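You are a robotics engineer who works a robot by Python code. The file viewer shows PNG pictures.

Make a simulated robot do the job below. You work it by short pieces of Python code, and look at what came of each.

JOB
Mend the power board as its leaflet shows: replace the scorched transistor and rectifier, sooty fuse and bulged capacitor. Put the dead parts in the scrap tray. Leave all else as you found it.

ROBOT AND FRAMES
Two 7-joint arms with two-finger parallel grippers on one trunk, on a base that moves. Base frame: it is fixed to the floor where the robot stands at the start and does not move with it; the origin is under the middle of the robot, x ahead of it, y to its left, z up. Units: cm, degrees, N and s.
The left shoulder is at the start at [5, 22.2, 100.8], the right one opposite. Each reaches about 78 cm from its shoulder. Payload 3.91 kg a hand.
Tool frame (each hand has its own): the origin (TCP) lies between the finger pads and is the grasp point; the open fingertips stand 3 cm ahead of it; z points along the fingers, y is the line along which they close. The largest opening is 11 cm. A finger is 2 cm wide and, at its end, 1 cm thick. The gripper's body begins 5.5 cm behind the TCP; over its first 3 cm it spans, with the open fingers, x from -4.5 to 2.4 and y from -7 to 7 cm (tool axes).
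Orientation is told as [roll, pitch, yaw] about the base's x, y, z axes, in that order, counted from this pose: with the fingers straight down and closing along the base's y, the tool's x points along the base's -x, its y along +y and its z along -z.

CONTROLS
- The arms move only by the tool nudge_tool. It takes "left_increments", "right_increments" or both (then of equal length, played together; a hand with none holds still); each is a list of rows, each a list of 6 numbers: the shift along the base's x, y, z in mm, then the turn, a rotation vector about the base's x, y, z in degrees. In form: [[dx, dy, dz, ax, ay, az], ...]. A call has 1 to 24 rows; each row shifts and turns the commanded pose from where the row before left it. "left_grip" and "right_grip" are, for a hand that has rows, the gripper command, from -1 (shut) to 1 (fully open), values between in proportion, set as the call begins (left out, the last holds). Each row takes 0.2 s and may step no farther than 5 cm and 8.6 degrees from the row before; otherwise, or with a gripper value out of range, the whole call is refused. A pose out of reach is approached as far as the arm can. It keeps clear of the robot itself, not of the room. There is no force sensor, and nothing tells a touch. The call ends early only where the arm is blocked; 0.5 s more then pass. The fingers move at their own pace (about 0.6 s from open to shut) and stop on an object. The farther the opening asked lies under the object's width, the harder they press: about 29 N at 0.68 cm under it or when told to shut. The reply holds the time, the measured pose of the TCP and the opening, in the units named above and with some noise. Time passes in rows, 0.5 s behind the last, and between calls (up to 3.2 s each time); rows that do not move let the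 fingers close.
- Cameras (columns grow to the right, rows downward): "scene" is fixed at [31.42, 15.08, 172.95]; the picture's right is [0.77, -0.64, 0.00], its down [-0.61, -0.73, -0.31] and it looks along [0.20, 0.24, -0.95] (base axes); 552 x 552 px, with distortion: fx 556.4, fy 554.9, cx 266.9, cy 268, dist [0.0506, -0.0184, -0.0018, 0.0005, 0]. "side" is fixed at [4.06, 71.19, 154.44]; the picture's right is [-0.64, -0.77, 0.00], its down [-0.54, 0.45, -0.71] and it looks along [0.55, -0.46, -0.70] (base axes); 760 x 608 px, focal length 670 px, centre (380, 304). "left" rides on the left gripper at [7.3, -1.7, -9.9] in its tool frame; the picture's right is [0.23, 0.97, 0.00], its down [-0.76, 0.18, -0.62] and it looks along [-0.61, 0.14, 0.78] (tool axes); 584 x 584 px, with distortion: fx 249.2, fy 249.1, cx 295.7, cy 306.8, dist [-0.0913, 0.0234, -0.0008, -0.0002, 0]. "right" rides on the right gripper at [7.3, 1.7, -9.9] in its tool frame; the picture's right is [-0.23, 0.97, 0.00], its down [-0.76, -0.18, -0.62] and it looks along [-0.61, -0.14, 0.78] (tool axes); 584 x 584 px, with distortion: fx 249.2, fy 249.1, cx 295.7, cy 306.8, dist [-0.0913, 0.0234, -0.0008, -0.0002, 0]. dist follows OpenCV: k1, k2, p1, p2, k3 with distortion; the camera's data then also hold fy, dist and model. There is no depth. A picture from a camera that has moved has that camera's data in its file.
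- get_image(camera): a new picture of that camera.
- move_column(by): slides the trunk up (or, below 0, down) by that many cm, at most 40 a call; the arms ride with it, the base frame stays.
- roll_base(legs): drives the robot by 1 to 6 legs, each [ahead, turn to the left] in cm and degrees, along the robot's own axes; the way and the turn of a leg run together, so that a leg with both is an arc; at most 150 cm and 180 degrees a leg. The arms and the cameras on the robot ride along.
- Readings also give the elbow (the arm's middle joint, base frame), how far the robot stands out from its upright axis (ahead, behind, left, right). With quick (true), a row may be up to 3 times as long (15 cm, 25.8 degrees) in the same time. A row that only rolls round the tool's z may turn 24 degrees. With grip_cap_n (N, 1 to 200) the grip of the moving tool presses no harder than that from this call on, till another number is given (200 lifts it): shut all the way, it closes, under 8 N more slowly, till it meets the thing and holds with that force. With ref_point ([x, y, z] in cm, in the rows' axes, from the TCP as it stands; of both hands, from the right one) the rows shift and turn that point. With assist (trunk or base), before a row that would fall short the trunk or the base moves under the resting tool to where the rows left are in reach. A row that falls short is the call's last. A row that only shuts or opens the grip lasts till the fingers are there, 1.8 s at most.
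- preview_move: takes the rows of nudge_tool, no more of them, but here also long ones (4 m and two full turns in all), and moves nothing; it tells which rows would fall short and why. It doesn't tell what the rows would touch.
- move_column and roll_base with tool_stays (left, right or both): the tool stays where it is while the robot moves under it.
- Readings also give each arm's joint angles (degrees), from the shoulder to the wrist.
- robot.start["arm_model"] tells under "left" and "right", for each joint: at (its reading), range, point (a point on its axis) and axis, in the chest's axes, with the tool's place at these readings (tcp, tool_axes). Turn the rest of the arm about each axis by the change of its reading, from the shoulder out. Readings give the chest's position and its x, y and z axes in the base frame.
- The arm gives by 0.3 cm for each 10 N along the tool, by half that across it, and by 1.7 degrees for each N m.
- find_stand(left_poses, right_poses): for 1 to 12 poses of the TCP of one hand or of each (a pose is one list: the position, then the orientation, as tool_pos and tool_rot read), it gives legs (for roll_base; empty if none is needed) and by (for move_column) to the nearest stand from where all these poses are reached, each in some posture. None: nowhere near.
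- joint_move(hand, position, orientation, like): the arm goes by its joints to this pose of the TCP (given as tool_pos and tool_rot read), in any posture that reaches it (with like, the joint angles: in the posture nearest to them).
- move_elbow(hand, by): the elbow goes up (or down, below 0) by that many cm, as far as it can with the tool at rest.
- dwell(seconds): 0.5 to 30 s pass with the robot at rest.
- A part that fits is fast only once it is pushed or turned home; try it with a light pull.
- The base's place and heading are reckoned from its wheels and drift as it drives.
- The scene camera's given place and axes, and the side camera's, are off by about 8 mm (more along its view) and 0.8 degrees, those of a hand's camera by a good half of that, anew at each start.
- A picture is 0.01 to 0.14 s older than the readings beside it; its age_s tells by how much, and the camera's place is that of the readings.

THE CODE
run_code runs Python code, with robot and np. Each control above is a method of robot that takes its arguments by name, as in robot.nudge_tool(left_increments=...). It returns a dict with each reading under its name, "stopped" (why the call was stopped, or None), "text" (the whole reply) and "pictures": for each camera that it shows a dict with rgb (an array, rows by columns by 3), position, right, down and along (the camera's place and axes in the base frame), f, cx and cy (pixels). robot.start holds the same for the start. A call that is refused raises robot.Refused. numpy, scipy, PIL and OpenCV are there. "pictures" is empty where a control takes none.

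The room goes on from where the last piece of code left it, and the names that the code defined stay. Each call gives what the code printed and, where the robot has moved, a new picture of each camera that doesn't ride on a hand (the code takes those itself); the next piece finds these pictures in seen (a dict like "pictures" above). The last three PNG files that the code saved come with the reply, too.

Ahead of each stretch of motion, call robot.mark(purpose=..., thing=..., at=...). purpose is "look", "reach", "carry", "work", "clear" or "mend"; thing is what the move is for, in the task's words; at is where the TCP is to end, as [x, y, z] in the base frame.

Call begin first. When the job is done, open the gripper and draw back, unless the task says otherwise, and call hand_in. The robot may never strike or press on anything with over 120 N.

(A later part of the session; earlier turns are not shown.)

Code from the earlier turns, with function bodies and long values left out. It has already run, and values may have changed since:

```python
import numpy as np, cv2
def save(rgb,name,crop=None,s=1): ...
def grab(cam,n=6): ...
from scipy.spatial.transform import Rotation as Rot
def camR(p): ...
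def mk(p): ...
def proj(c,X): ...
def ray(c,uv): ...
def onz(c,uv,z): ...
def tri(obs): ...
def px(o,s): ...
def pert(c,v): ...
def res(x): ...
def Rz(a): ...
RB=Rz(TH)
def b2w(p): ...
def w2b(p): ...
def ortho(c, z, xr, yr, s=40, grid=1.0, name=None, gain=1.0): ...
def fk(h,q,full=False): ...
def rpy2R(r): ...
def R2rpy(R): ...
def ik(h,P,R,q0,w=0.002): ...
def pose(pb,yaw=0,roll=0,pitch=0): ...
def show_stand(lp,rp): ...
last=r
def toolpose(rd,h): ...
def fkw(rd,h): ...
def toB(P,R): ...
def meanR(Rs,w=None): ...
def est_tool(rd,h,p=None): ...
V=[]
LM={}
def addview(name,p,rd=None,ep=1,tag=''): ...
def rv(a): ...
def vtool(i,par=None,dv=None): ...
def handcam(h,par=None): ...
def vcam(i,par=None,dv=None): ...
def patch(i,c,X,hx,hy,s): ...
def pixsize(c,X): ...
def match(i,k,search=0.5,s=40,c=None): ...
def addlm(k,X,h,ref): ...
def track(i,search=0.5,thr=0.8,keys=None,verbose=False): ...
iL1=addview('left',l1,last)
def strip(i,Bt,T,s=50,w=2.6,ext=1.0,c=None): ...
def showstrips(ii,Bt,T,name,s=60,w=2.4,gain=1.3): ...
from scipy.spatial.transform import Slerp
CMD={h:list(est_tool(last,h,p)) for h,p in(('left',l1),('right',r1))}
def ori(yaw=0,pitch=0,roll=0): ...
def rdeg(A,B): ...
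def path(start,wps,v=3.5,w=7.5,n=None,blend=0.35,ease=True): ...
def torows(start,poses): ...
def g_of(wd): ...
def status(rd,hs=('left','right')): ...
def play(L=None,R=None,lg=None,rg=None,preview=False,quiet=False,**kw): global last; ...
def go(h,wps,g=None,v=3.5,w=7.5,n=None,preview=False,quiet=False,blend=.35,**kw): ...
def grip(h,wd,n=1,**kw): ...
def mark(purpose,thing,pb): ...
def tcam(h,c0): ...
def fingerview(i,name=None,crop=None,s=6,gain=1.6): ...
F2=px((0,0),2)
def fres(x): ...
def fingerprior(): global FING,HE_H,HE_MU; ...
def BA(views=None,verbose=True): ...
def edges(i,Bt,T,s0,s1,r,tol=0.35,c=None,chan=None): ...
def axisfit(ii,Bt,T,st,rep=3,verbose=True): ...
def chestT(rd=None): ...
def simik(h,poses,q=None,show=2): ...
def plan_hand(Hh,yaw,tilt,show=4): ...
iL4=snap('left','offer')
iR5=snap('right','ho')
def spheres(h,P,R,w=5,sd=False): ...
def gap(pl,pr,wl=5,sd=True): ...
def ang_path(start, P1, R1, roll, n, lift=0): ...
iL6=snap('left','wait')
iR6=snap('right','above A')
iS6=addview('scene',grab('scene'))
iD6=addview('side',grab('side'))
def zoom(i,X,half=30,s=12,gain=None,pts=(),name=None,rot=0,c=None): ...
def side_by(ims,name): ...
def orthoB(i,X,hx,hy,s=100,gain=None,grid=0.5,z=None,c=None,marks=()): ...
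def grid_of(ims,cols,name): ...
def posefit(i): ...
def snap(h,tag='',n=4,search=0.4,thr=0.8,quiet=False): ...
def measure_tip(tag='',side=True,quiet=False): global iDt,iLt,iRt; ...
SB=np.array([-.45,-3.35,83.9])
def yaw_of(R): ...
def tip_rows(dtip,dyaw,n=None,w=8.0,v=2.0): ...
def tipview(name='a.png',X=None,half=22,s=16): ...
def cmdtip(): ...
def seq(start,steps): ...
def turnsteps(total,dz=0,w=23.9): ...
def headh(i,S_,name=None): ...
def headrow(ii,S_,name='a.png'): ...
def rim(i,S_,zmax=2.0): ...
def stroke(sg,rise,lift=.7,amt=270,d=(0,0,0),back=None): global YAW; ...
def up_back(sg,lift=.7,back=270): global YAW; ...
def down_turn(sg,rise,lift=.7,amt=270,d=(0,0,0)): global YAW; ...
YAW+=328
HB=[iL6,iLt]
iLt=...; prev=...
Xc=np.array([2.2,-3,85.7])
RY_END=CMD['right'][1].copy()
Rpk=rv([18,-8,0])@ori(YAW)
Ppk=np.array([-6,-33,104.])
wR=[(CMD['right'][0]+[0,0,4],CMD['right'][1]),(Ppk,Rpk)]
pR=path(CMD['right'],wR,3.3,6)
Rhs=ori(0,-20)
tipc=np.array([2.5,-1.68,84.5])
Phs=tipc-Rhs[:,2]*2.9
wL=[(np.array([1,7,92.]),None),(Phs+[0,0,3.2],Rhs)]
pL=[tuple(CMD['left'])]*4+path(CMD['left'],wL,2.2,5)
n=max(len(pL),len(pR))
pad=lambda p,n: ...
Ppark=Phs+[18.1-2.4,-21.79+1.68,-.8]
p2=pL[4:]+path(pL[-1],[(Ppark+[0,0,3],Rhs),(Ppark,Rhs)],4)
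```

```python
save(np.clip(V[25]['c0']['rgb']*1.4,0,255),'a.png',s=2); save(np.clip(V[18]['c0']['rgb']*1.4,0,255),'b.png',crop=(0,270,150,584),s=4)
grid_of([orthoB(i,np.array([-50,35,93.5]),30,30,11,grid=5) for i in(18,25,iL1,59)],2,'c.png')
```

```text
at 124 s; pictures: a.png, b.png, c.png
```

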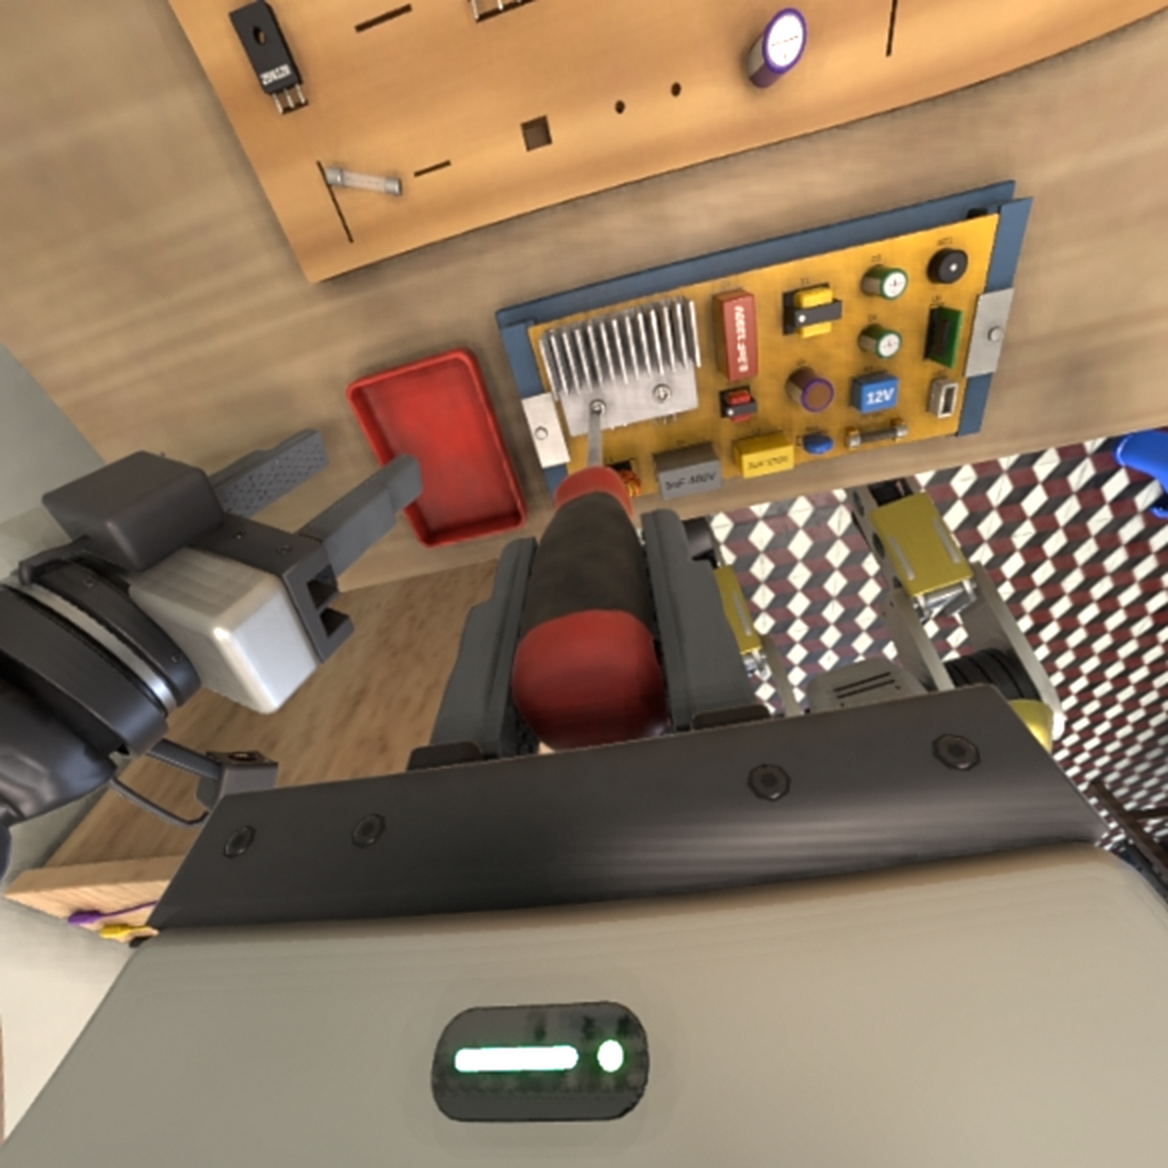

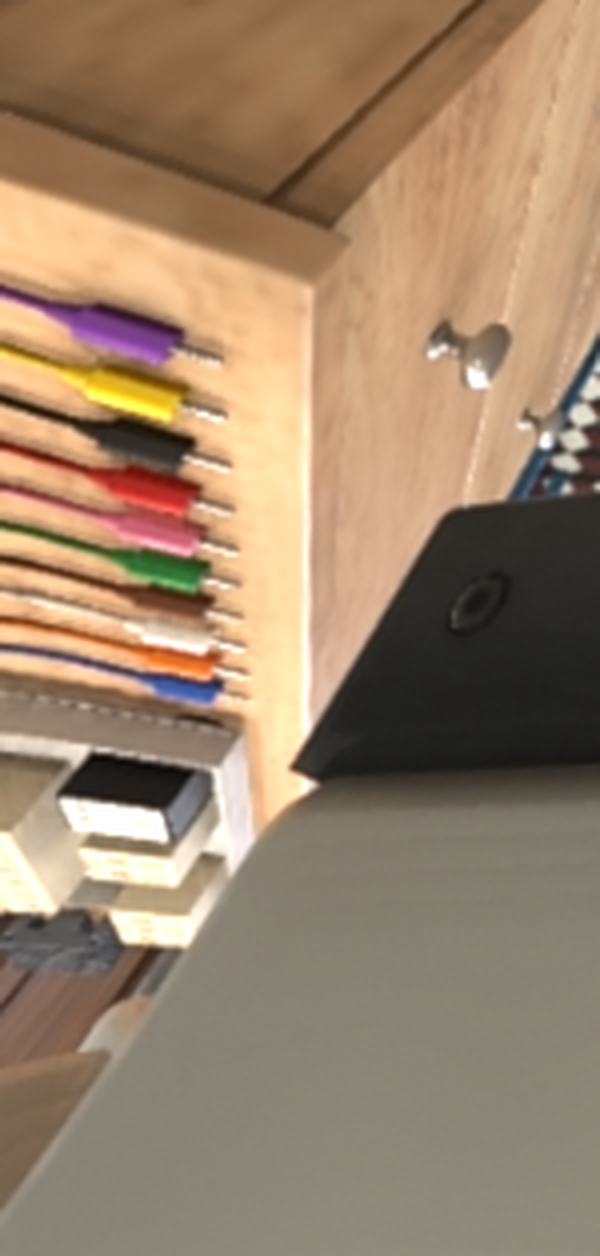

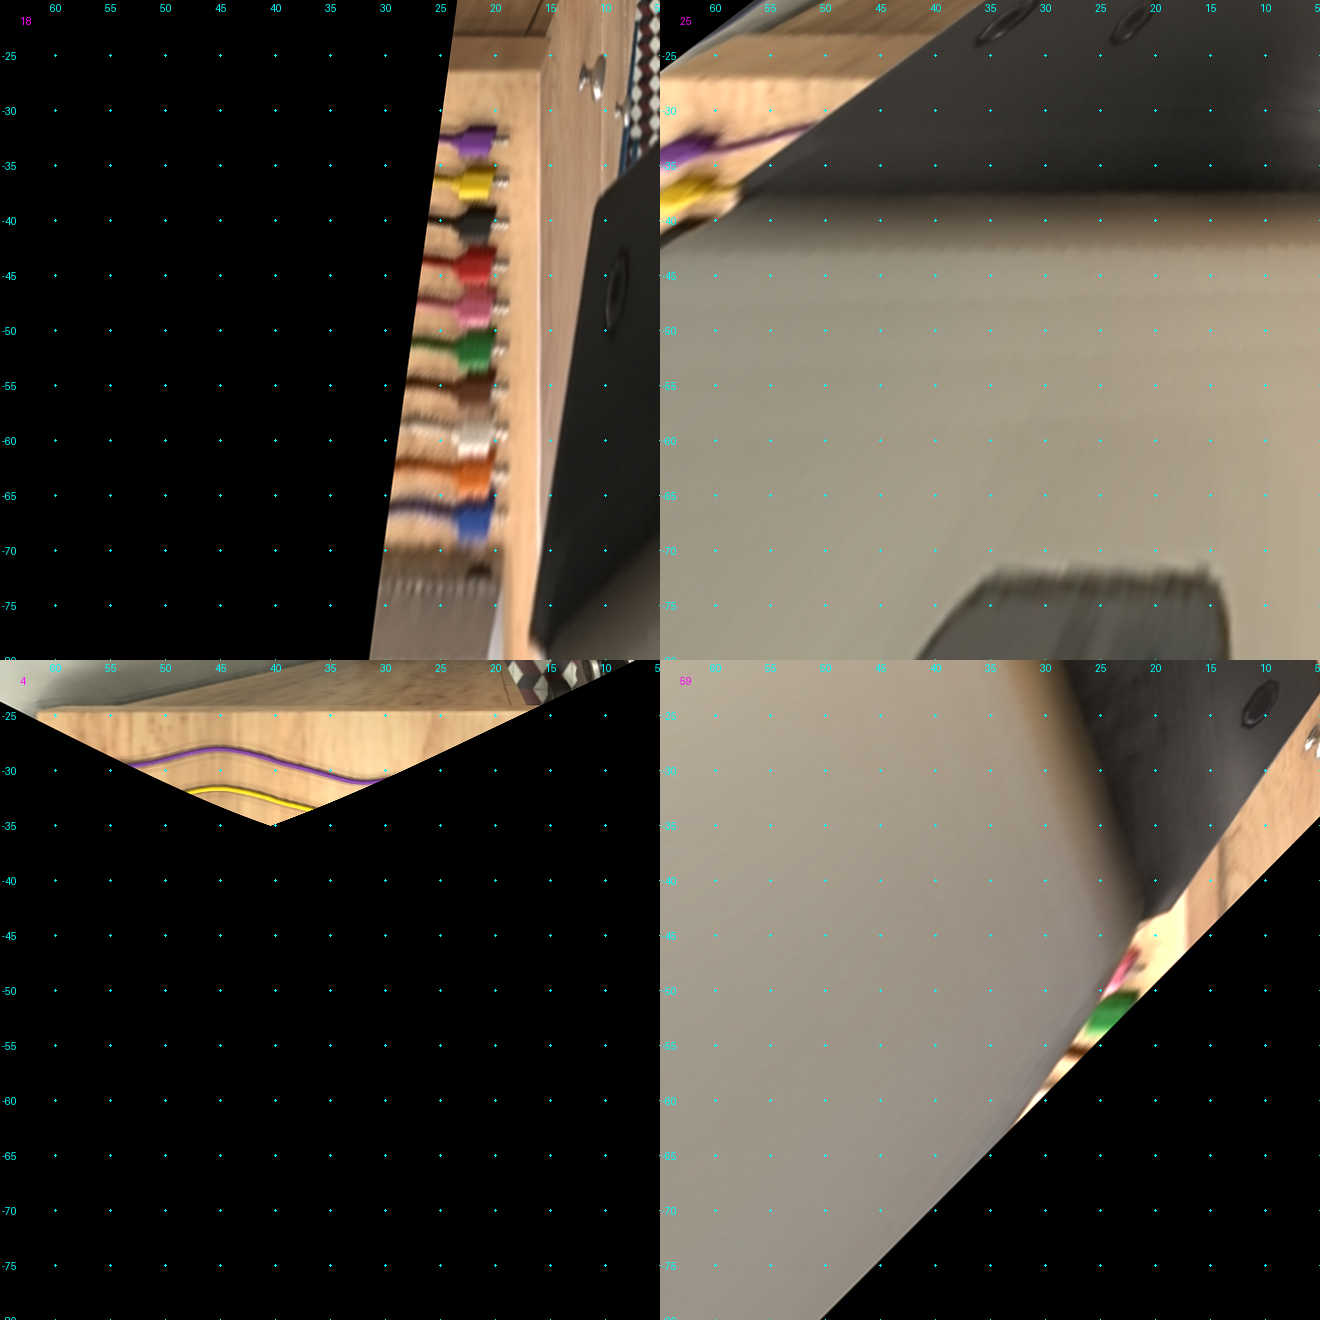

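```python
Pc,Rc=chestT()
def ikB(h,P,R,q0,w=.002): return ik(h,Rc.T@(P-Pc),Rc.T@R,np.array(q0,float),w)
def fkB(h,q):
    P,R,pts,_=fk(h,q,True); return Rc@P+Pc,Rc@R,pts@Rc.T+Pc
def simjoint(q0,q1,n=8):
    a,b=fkB('left',q0)[0],fkB('left',q1)[0]
    for t in np.linspace(0,1,n+1):
        P,R,pts=fkB('left',q0+(q1-q0)*t); u=b-a; s=np.clip((P-a)@u/(u@u),0,1)
        print(round(t,2),'tcp',P.round(0),'z',R[:,2].round(2),'cam',(P+R@[8.3,-2,-11]).round(0),'elb',pts[3].round(0),'dev',np.linalg.norm(P-a-s*u).round(0))
for Sp,Ep in[((-3,20,103),(1.5,2,101)),((-4,24,104),(1,8,103))]:
    q0=simik('left',path(CMD['left'],[(np.array(Sp,float),ori(-10,-8))]),show=30)
    q1,e=ikB('left',np.array(Ep,float),Rhs,[110,40,-115,110,90,-70,50]); print(q1.round(0),e); simjoint(q0,q1)
q=q1
for nm,P,R in[('hs',Phs,Rhs),('park',Ppark,Rhs),('tr',np.array([-.9,-3.35,85.6]),ori(0)),('trN',np.array([16.4,9.9,84.9]),ori(0)),('reN',np.array([16.6,0,84.9]),ori(0)),('fuse',np.array([-5,-15,86]),ori(-90)),('fuse+',np.array([-5,-15,86]),ori(90)),('tray',np.array([-1,10,85]),ori(0))]:
    qq,e=ikB('left',P,R,q1); print(nm,qq.round(0),round(e,2),fkB('left',qq)[2][3].round(0))
for P,R in[(np.array([0,-36,104.]),rv([8,0,0])@ori(YAW)),(np.array([2,-40,104.]),ori(YAW)),(np.array([0,-40,102.]),ori(YAW-20))]:
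    pR=path(CMD['right'],[(CMD['right'][0]+[0,0,4],CMD['right'][1]),(P,R)],3.3,6); play(R=pR,preview=True); simik('right',pR,show=40); print(gap((Ppark,Rhs),(P,R),7.4))
```

```text
0 [-58. 129.  38.  98. 128. -56.  -8.] 0.0 elb [-25.  28. 121.]
5 [-28. 123.  30. 107. 116. -72.   9.] 0.0 elb [-33.  28. 126.]
[ 119.   44. -109.  120.   91.  -72.   62.] 0.0003478202747975198
0.0 tcp [ -3.  20. 103.] z [ 0.14 -0.02 -0.99] cam [-13.  20. 113.] elb [-33.  28. 126.] dev 0.0
0.12 tcp [ -6.  25. 103.] z [ 0.22 -0.05 -0.97] cam [-17.  23. 112.] elb [-39.  29. 123.] dev 6.0
0.25 tcp [ -8.  27. 101.] z [ 0.29 -0.13 -0.95] cam [-18.  24. 110.] elb [-43.  31. 119.] dev 9.0
0.38 tcp [-7. 25. 98.] z [ 0.34 -0.25 -0.91] cam [-18.  22. 107.] elb [-42.  31. 114.] dev 8.0
0.5 tcp [-5. 19. 97.] z [ 0.35 -0.35 -0.87] cam [-15.  18. 106.] elb [-39.  32. 110.] dev 6.0
0.62 tcp [-2. 13. 97.] z [ 0.32 -0.41 -0.85] cam [-12.  13. 106.] elb [-34.  31. 108.] dev 5.0
0.75 tcp [ 0.  7. 98.] z [ 0.29 -0.38 -0.88] cam [-11.   7. 107.] elb [-28.  30. 110.] dev 3.0
0.88 tcp [  1.   3. 100.] z [ 0.29 -0.24 -0.93] cam [-10.   3. 108.] elb [-24.  28. 115.] dev 1.0
1.0 tcp [  2.   2. 101.] z [ 0.34 -0.   -0.94] cam [-10.   0. 108.] elb [-22.  25. 122.] dev 0.0
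0 [-59. 129.  38.  98. 128. -57.  -9.] 0.0 elb [-25.  28. 121.]
6 [-25. 118.  29. 103. 114. -77.   3.] 0.0 elb [-35.  29. 124.]
[ 122.   55. -109.  118.   94.  -75.   50.] 0.0002478356612467977
0.0 tcp [ -4.  24. 104.] z [ 0.14 -0.02 -0.99] cam [-14.  24. 114.] elb [-35.  29. 124.] dev 0.0
0.12 tcp [ -7.  28. 104.] z [ 0.2  -0.05 -0.98] cam [-18.  26. 113.] elb [-40.  30. 122.] dev 5.0
0.25 tcp [ -9.  29. 102.] z [ 0.26 -0.12 -0.96] cam [-19.  26. 110.] elb [-43.  31. 118.] dev 7.0
0.38 tcp [-8. 27. 99.] z [ 0.31 -0.21 -0.93] cam [-19.  25. 108.] elb [-43.  31. 114.] dev 7.0
0.5 tcp [-6. 23. 98.] z [ 0.33 -0.3  -0.9 ] cam [-16.  21. 107.] elb [-40.  32. 111.] dev 6.0
0.62 tcp [-3. 17. 98.] z [ 0.32 -0.34 -0.89] cam [-14.  17. 107.] elb [-36.  32. 110.] dev 5.0
0.75 tcp [-1. 12. 99.] z [ 0.3  -0.31 -0.9 ] cam [-12.  12. 108.] elb [-32.  31. 111.] dev 4.0
0.88 tcp [  1.   9. 101.] z [ 0.31 -0.19 -0.93] cam [-11.   8. 109.] elb [-28.  30. 115.] dev 2.0
1.0 tcp [  1.   8. 103.] z [ 0.34 -0.   -0.94] cam [-11.   6. 110.] elb [-26.  28. 121.] dev 0.0
hs [  99.   36. -114.  119.   66.  -65.   78.] 0.0 [-16.  23. 115.]
park [  92.  -14. -111.   54.   87.  -62.   60.] 0.0 [ -7.  -1. 112.]
tr [  99.   29. -115.  109.   91.  -68.   66.] 0.0 [-14.  20. 115.]
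trN [  89.   19. -108.   50.  102.  -75.   17.] 0.0 [-11.  16. 111.]
reN [  89.   10. -108.   52.  101.  -75.   28.] 0.0 [ -9.  12. 111.]
fuse [  98.   10. -111.  110.   91.  -69.   -5.] 0.0 [ -9.  12. 115.]
fuse+ [ 114.    1. -126.  110.  106.  -50.  172.] 0.01 [-10.   7. 123.]
tray [ 101.   49. -120.  107.   91.  -68.   44.] 0.0 [-21.  27. 115.]
preview: right hand would fall short: row 12, 13 (row 12: joint 6, 7 at its end (1 is at the shoulder); short by 1.0 cm and 1.0 degrees; another posture of the arm reaches the last pose; with assist the robot looks for a place from which the rows are in reach)
0 [  99.   -3.  -82.   78.  -83.   99. -163.] 0.0 elb [  0. -32. 117.]
12 [  70.   57.  -41.  128.  -78.  115. -172.] 1.42 elb [ -6. -61. 107.]
8.794294203045101
preview: right hand would fall short: row 12, 13, 14 (row 12: joint 6, 7 at its end (1 is at the shoulder); short by 3.2 cm and 1.0 degrees; another posture of the arm reaches the last pose; with assist the robot looks for a place from which the rows are in reach)
0 [  99.   -3.  -82.   78.  -83.   99. -163.] 0.0 elb [  0. -32. 117.]
13 [  84.   62.  -58.  126.  -78.  115. -172.] 3.43 elb [ -7. -63. 111.]
10.705943917285662
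preview: every row is in reach
0 [  99.   -3.  -82.   78.  -83.   99. -163.] 0.0 elb [  0. -32. 117.]
13 [  95.   71.  -75.  128.  -76.  104. -166.] 0.0 elb [-11. -66. 113.]
11.498832058785354
at 124 s; pictures: scene, side
```

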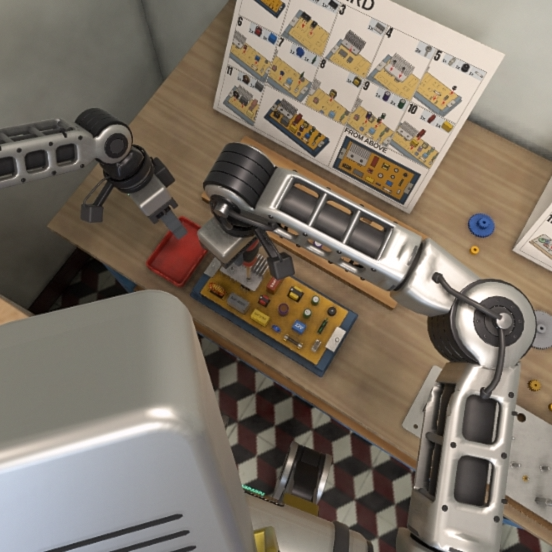

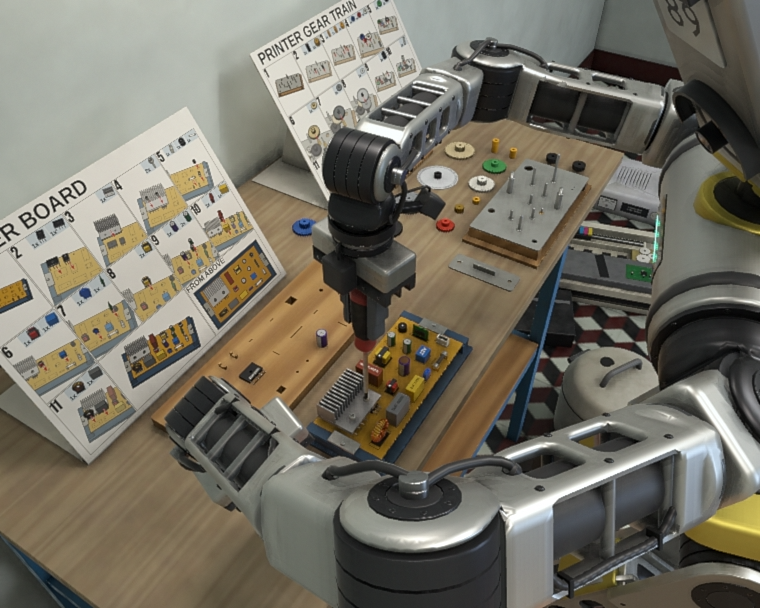

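```python
Ppk=np.array([0,-38,103.]); YAW=50.; Rpk=ori(YAW)
pR=path(CMD['right'],[(CMD['right'][0]+[0,0,4],CMD['right'][1]),(Ppk,Rpk)],3.5,6)
pL=[tuple(CMD['left'])]*4+path(CMD['left'],[(np.array([-3,19,103.]),ori(-10,-8))],2.2,5)
n=max(len(pL),len(pR)); print([round(gap(a,b,7.4),1) for a,b in zip(pad(pL,n),pad(pR,n))])
play(L=pL,R=pR,preview=True)
mark('clear','heat sink screw',Ppk)
play(L=pL,R=pR,lg=7.4)
Ep=np.array([1.5,0,98.]); q1,e=ikB('left',Ep,Rhs,[119,44,-109,120,91,-72,62]); print(q1.round(0)); simjoint(np.array(last['left_joint angles']),q1)
```

```text
[10.5, 11.8, 14.6, 17.9, 21.4, 24.2, 26.8, 29.6, 32.7, 35.9, 39.2, 42.7, 44.5]
preview: every row is in reach
left B [ -3.02  18.82 103.01] err [-0.02 -0.18  0.01] [0.  0.1 0. ] w 7.35 q [-28.0, 124.2, 29.8, 108.6, 116.4, -70.6, 10.7] elb [-33.  28. 127.]
right B [  0.06 -38.22 102.37] err [ 0.06 -0.22 -0.63] [0.1 0.2 0.4] w 2.9 q [95.5, 66.8, -75.2, 127.6, -75.7, 104.2, -155.1] elb [ -9. -64. 114.]
t 127.5 chest [16.54, 9.77, 112.09] stopped None
[ 116.   40. -111.  121.   86.  -69.   68.]
0.0 tcp [ -3.  19. 103.] z [ 0.14 -0.03 -0.99] cam [-13.  19. 113.] elb [-33.  28. 127.] dev 0.0
0.12 tcp [ -6.  25. 103.] z [ 0.22 -0.05 -0.97] cam [-17.  22. 112.] elb [-39.  29. 124.] dev 7.0
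0.25 tcp [ -8.  26. 100.] z [ 0.29 -0.13 -0.95] cam [-18.  23. 109.] elb [-42.  31. 119.] dev 9.0
0.38 tcp [-7. 24. 97.] z [ 0.33 -0.25 -0.91] cam [-17.  21. 106.] elb [-42.  31. 113.] dev 9.0
0.5 tcp [-4. 18. 95.] z [ 0.34 -0.36 -0.87] cam [-15.  17. 104.] elb [-39.  32. 109.] dev 7.0
0.62 tcp [-1. 11. 95.] z [ 0.31 -0.41 -0.86] cam [-12.  11. 104.] elb [-33.  31. 108.] dev 5.0
0.75 tcp [ 0.  5. 96.] z [ 0.28 -0.38 -0.88] cam [-10.   5. 105.] elb [-27.  30. 109.] dev 3.0
0.88 tcp [ 1.  0. 97.] z [ 0.28 -0.24 -0.93] cam [-10.   0. 106.] elb [-22.  28. 114.] dev 1.0
1.0 tcp [ 2.  0. 98.] z [ 0.34 -0.   -0.94] cam [-10.  -2. 105.] elb [-20.  24. 122.] dev 0.0
at 127 s; pictures: scene, side
```

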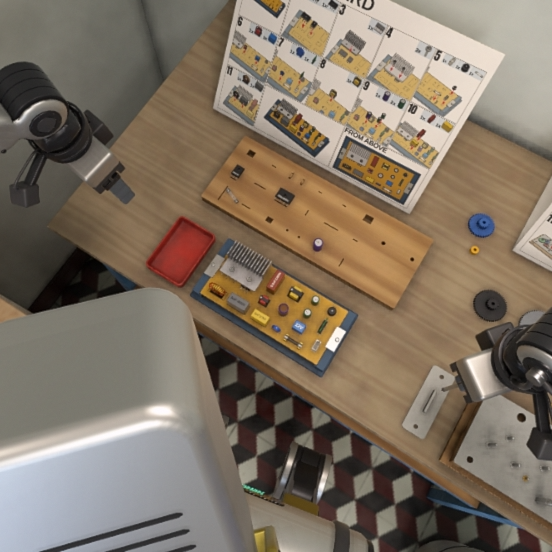

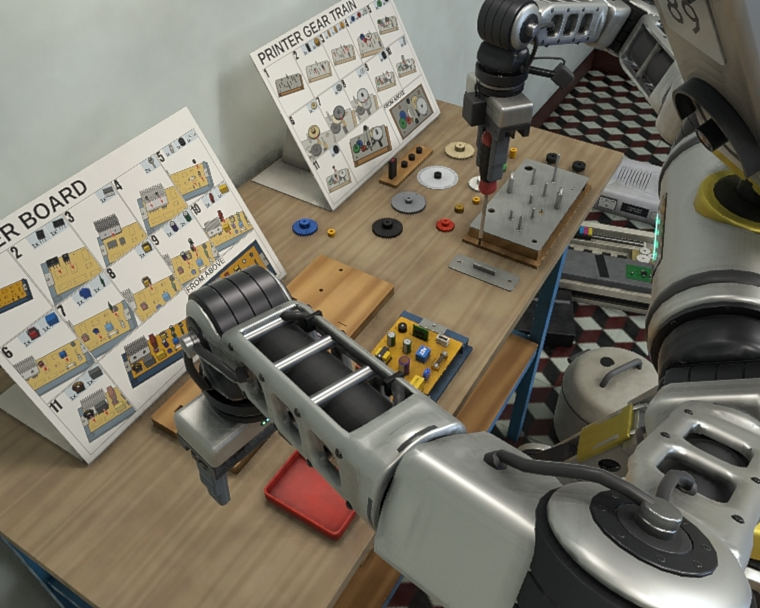

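```python
iS7=addview('scene',grab('scene'))
mark('reach','heat sink',Phs)
last=robot.joint_move(hand='left',position=[float(x) for x in b2w(Ep)],orientation=[float(x) for x in R2rpy(RB@Rhs)],like=[float(x) for x in q1])
print(last['text']); CMD['left']=[Ep.copy(),Rhs.copy()]; status(last)
i=snap('left','over hs'); save(V[i]['c0']['rgb'],'a.png',s=2)
```

```text
t: 132.5
left_tool_pos: [46.78, 41.88, 98.01]
left_tool_rot: [-0.2, -20.0, 18.4]
left_gripper_width: 7.35
left_joint angles: [112.1, 41.5, -106.8, 120.6, 84.7, -71.8, 67.8]
left_elbow: [19.31, 58.43, 120.48]
right_tool_pos: [57.42, 5.05, 102.33]
right_tool_rot: [0.2, -0.1, 68.1]
right_gripper_width: 2.9
right_joint angles: [96.4, 66.8, -76.1, 127.5, -75.5, 104.0, -154.6]
right_elbow: [57.47, -22.54, 114.04]
trunk travel left (down, up): [-36.0, 12.2]
robot x, y, heading: [16.09, 9.77, 30.9]
stands out: [45.2, 29.3, 47.1, 55.2]
chest position: [16.63, 9.81, 111.93]
chest axes: [[0.8599, 0.5105, -0.0001], [-0.5105, 0.8599, 0.0], [0.0001, 0.0, 1.0]]
left B [ 1.56  0.04 98.  ] err [0.06 0.04 0.  ] [-0.2  0.   0.1] w 7.35 q [112.1, 41.5, -106.8, 120.6, 84.7, -71.8, 67.8] elb [-19.  24. 120.]
right B [  0.1  -38.21 102.34] err [ 0.1  -0.21 -0.66] [ 0.1  0.1 -0.2] w 2.9 q [96.4, 66.8, -76.1, 127.5, -75.5, 104.0, -154.6] elb [ -9. -64. 114.]
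t 132.5 chest [16.63, 9.81, 111.93] stopped None
view 71 left over hs marks 20 px 0.18 [-0.02 -0.04  0.08 -0.05 -0.01  0.07]
at 132 s; pictures: scene, side, a.png
```

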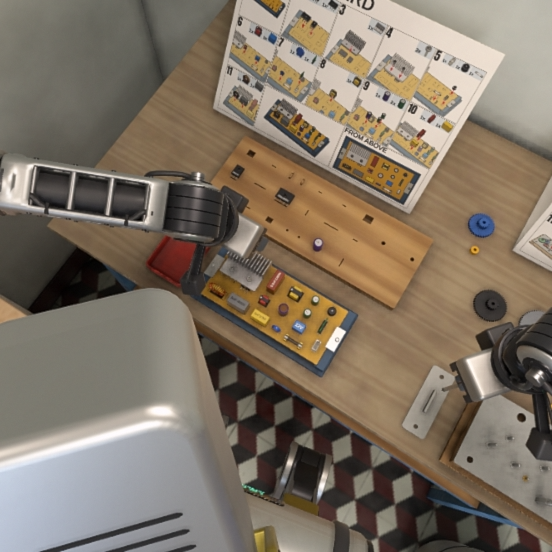

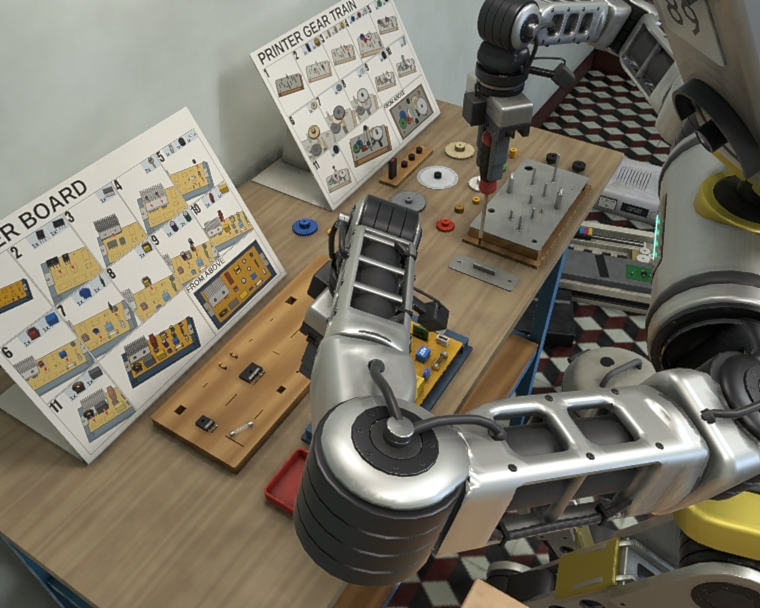

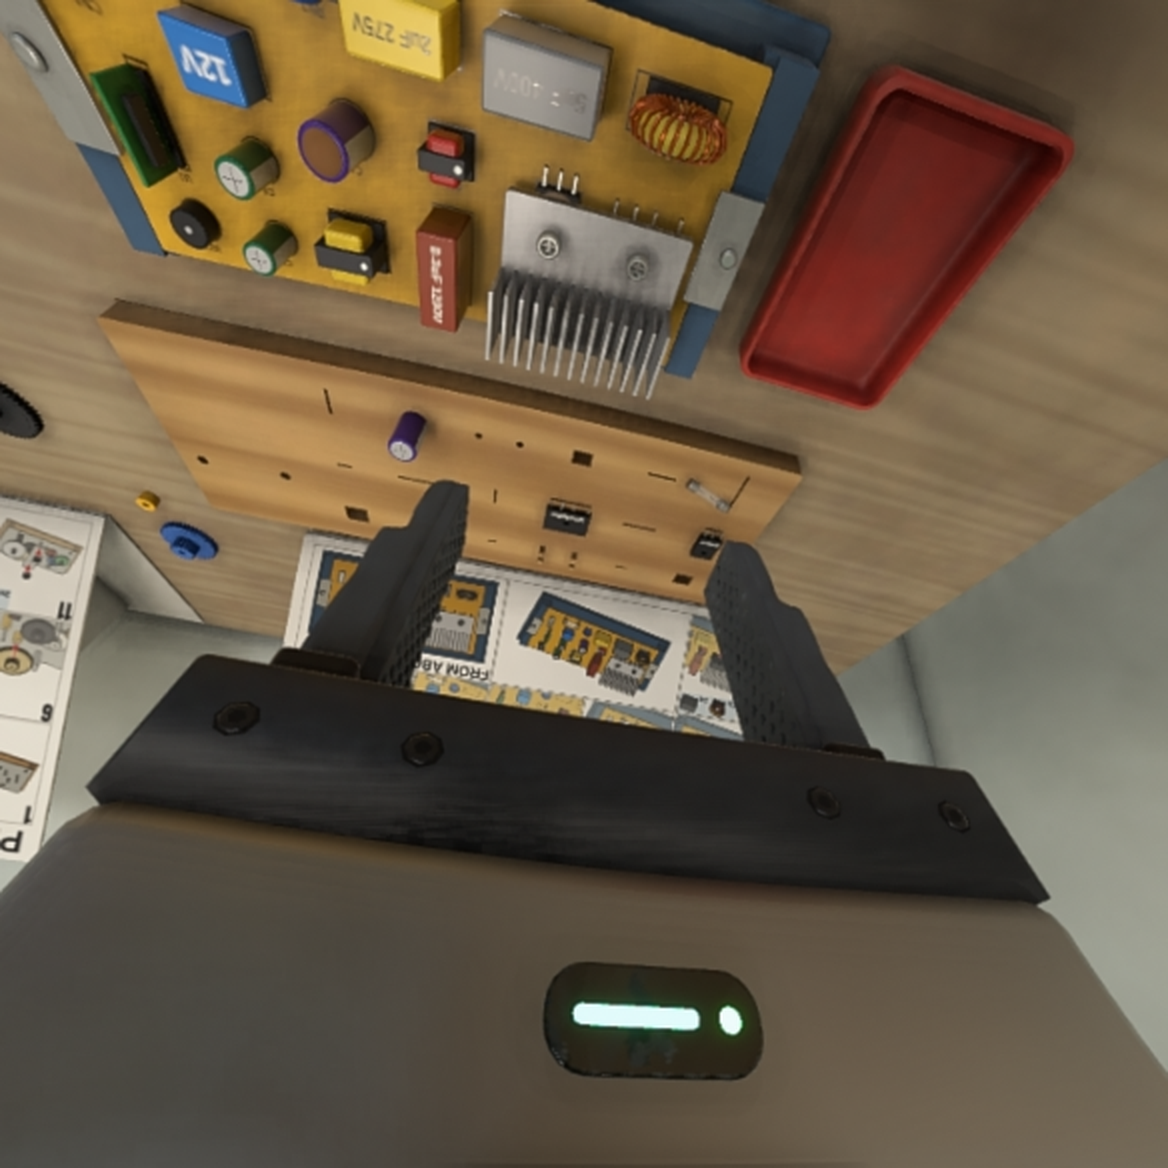

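```python
iH0=i
def newlm(k,i,uv,z,h): addlm(k,onz(vcam(i),uv,z),h,i)
for k,uv,z,h in[('reddot',(458,168),83.9,(.35,.35)),('yeldot',(364,267),84.1,(.35,.35)),('buzz',(189,229),83.6,(.35,.35)),('g1',(233,180),84.6,(.5,.5)),('g2',(258,259),84.6,(.5,.5)),('relay2',(204,63),84.05,(.6,.85)),
 ('brownA',(437,265),85.11,(.7,.4)),('brownB',(437,303),85.11,(.7,.4)),('clampL2',(728,258),82.95,(.5,.5)),('clampLc',(700,308),82.85,(.4,.4)),('yel2',(392,36),84.8,(.45,1.2)),('holderBL',(690,376),82.5,(.5,.5))]:
    newlm(k,iH0,F2(*uv),z,h)
KEY=[0,1,2,3,4,5,6,7,9,10,13,14,17,18,20,22,25,28,31,34,37,56,59,62,iS7,iH0]
newk=['reddot','yeldot','buzz','g1','g2','relay2','brownA','brownB','clampL2','clampLc','yel2','holderBL']
for rep in range(2):
    print([track(i,.5,.85,keys=newk) for i in KEY]); BA(KEY,verbose=1 if rep else False)
print({k:LM[k]['X'].round(2).tolist() for k in newk})
def move_est(h,i,Pt,Rt=None):
    # command that brings the tool, estimated from view i, to Pt,Rt
    P,R=vtool(i); dR=np.eye(3) if Rt is None else Rt@R.T
    return CMD[h][0]+(Pt-P), dR@CMD[h][1]
Pn,Rn=move_est('left',iH0,Phs+[0,0,2.1],Rhs)
go('left',[(Pn,Rn)],v=2.5)
i=snap('left','at fins'); print(vtool(i)[0]-Phs,rdeg(Rhs,vtool(i)[1])); save(V[i]['c0']['rgb'],'a.png',crop=(100,60,500,400),s=3.5)
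```

```text
[7, 5, 9, 2, 8, 7, 1, 0, 5, 8, 5, 5, 4, 7, 9, 7, 7, 7, 1, 5, 5, 6, 6, 6, 7, 0]
[7, 5, 9, 2, 8, 7, 1, 1, 5, 7, 5, 5, 6, 7, 9, 7, 7, 7, 1, 5, 5, 6, 6, 6, 7, 0]
left [-0.01  0.03  0.07  0.33 -0.18  0.04] sd [0.02 0.02 0.05 0.04 0.05 0.06]
right [ 0.28  0.02  0.32  0.04 -0.37  0.18] sd [0.02 0.01 0.05 0.03 0.04 0.05]
71 left over hs 32 med px 0.13 [-0.03 -0.05  0.08 -0.01 -0.03  0.03]
{'reddot': [-2.11, -6.7, 84.19], 'yeldot': [1.78, -10.31, 84.49], 'buzz': [2.31, -17.65, 83.6], 'g1': [-0.23, -14.52, 84.6], 'g2': [2.32, -14.51, 84.58], 'relay2': [-2.88, -14.53, 84.04], 'brownA': [0.76, -7.25, 85.13], 'brownB': [2.2, -7.29, 85.13], 'clampL2': [-1.29, 3.41, 82.95], 'clampLc': [0.92, 3.16, 82.69], 'yel2': [-4.9, -8.38, 84.8], 'holderBL': [4.14, 3.93, 82.52]}
left B [ 1.52 -1.69 89.36] err [-0.    0.    0.05] [-0.4 -0.1  0.1] w 7.35 q [101.5, 36.6, -113.0, 120.0, 69.7, -65.4, 76.8] elb [-17.  23. 117.]
t 133.8 chest [16.49, 9.95, 112.08] stopped None
view 72 left at fins marks 25 px 0.21 [-0.04  0.01  0.03 -0.   -0.    0.06]
[-0.01354043 -0.00947108  2.14299677] [-0.18655498 -0.01190384  0.11189303]
at 134 s; pictures: scene, side, a.png
```

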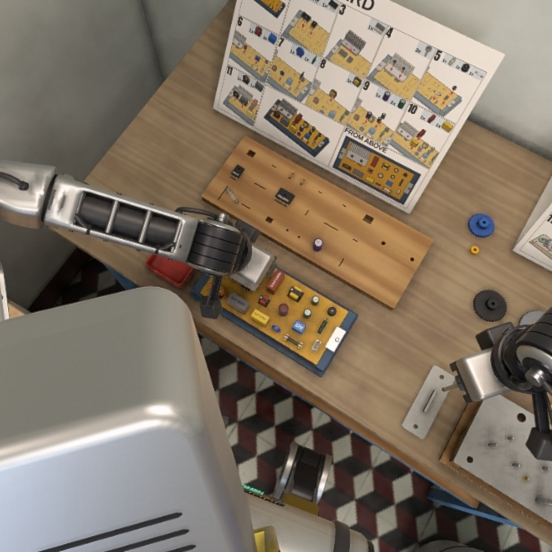

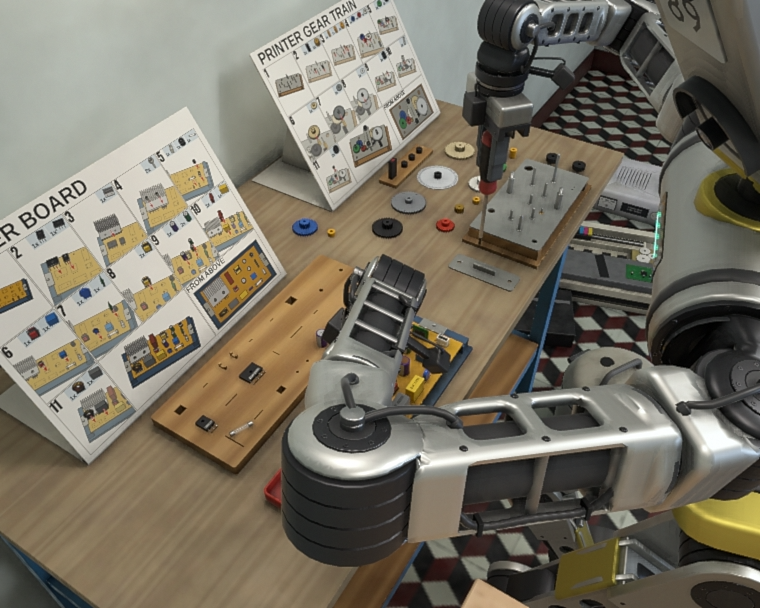

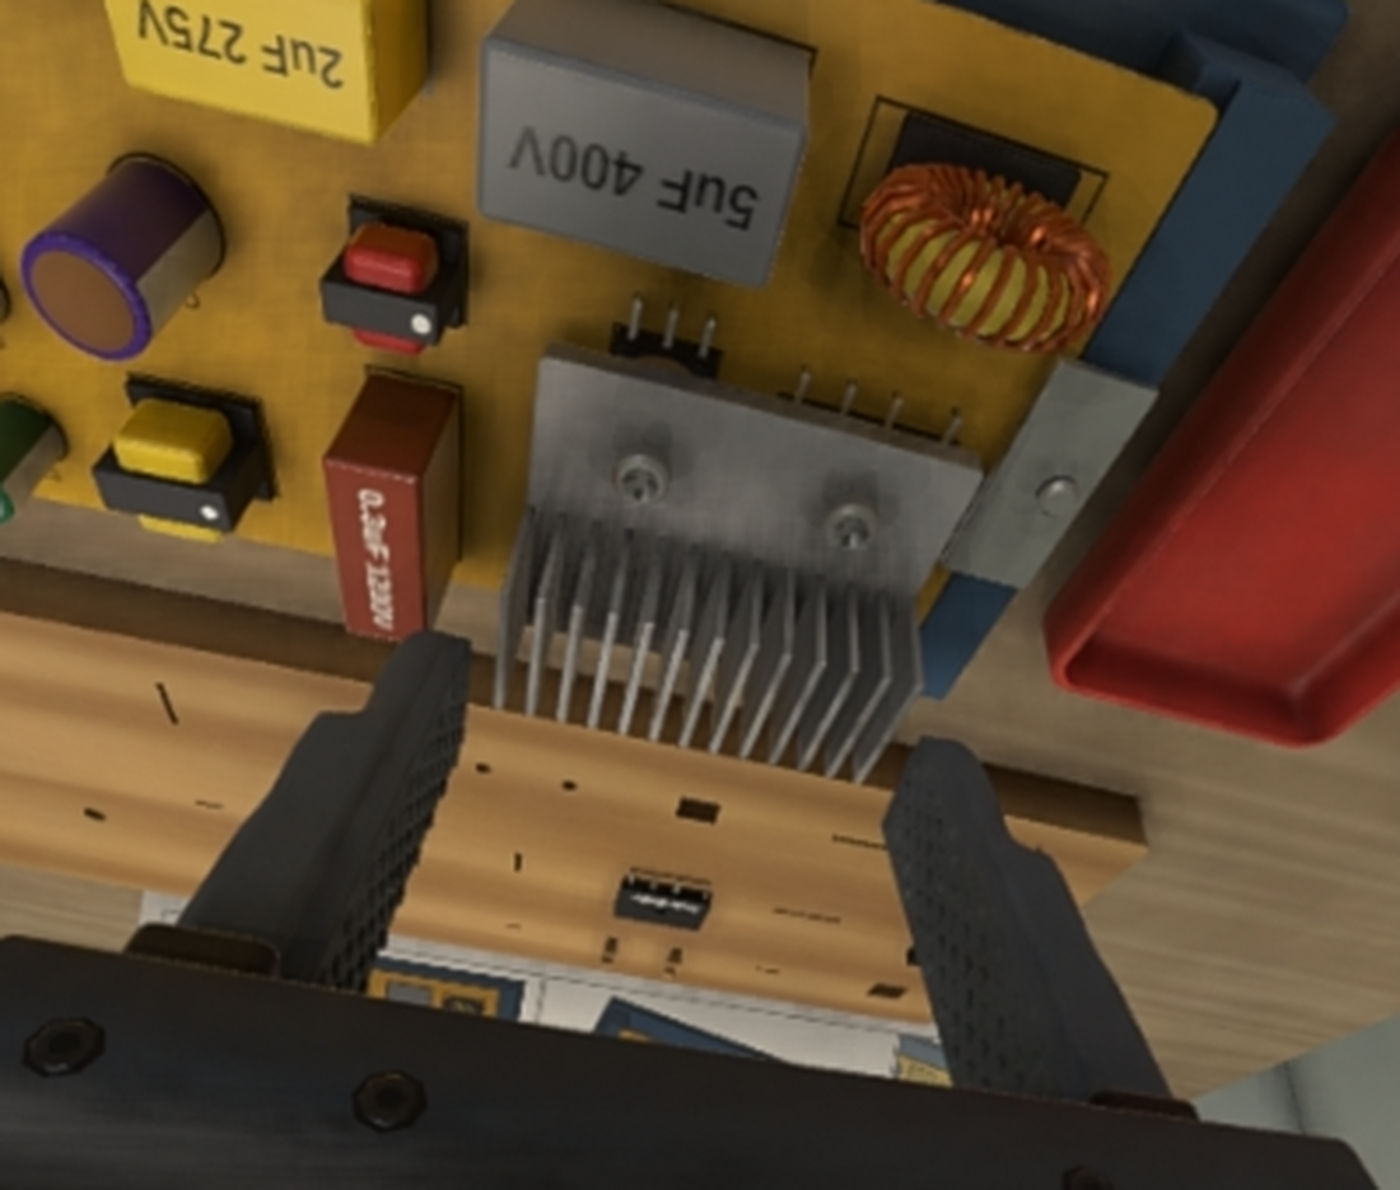

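```python
iH1=i; KEY.append(i)
Pn,Rn=move_est('left',iH1,Phs)
go('left',[(Pn,Rn)],v=1.0,quiet=True)
grip('left',0)
iH2=snap('left','hs gripped'); KEY.append(iH2); print(vtool(iH2)[0]-Phs,rdeg(Rhs,vtool(iH2)[1])); save(V[iH2]['c0']['rgb'],'a.png',crop=(100,80,500,400),s=3.5)
HS_CMD=(CMD['left'][0].copy(),CMD['left'][1].copy())
```

```text
left B [ 1.56 -1.7  87.28] err [ 0.03 -0.02  0.11] [0.1 0.2 0.1] w 6.9 q [98.7, 35.6, -114.2, 118.7, 66.4, -64.6, 77.9] elb [-16.  23. 115.]
t 135.7 chest [16.48, 9.95, 112.08] stopped None
view 73 left hs gripped marks 24 px 0.46 [-0.03 -0.02 -0.02 -0.03 -0.02  0.08]
[ 0.03015859 -0.04017074 -0.02777649] [0.27403971 0.24025484 0.16540222]
at 136 s; pictures: scene, side, a.png
```

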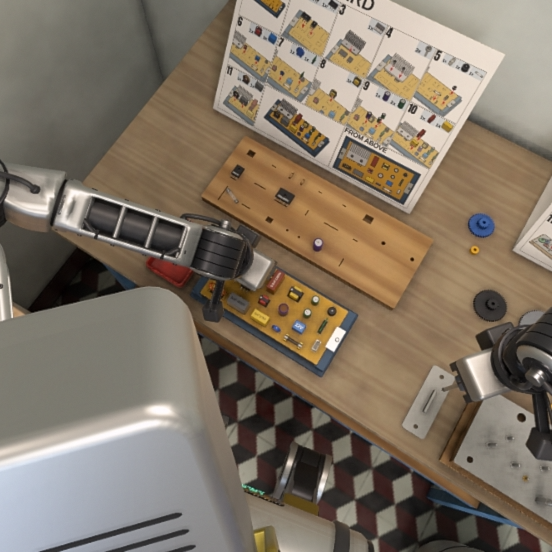

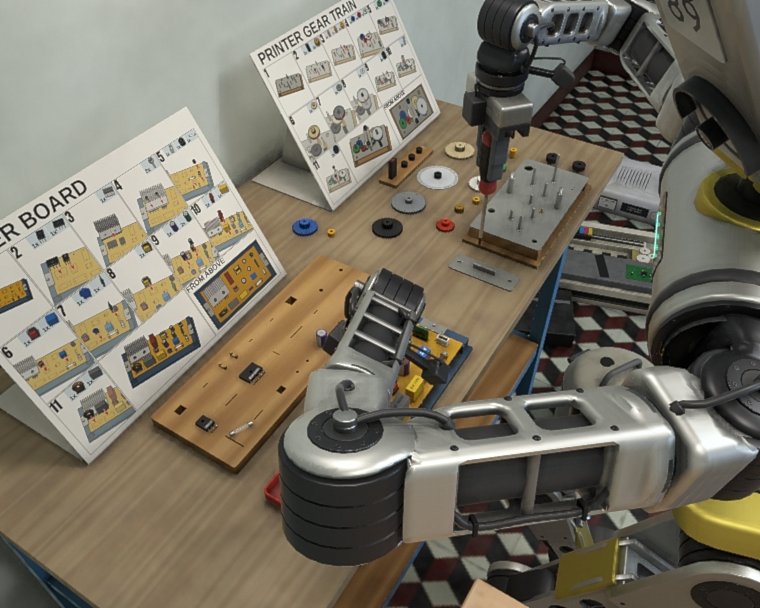

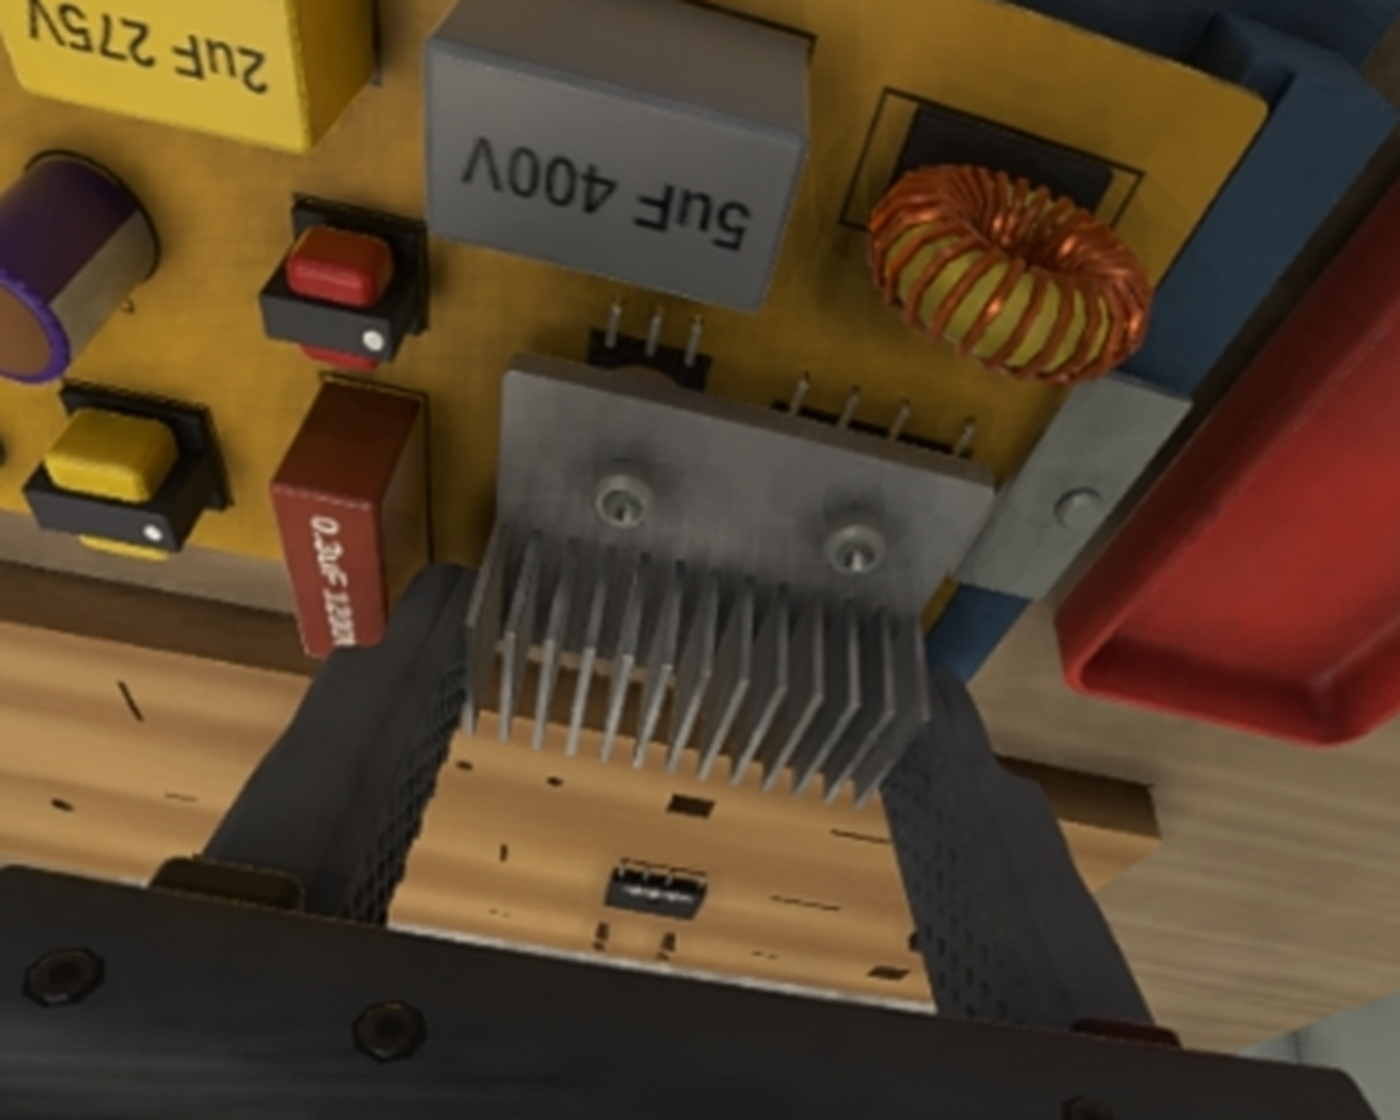

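```python
mark('carry','heat sink',Ppark)
P,R=CMD['left']
play(L=[(P+[0,0,z],R) for z in(.15,.35,.58,.8)])
iH3=snap('left','hs pull'); print(vtool(iH3)[0]-Phs,rdeg(Rhs,vtool(iH3)[1])); save(V[iH3]['c0']['rgb'],'a.png',crop=(100,80,500,400),s=3.5)
```

```text
left B [ 1.65 -1.6  87.96] err [ 0.12  0.08 -0.01] [0.1 0.2 0.1] w 6.9 q [101.2, 35.6, -114.8, 119.2, 68.6, -64.3, 77.5] elb [-16.  23. 116.]
t 136.9 chest [16.54, 9.91, 111.89] stopped None
view 74 left hs pull marks 23 px 0.2 [-0.06 -0.04  0.02 -0.01 -0.02  0.08]
[0.04058833 0.02363391 0.73757649] [0.25450753 0.24502153 0.12280151]
at 137 s; pictures: scene, side, a.png
```

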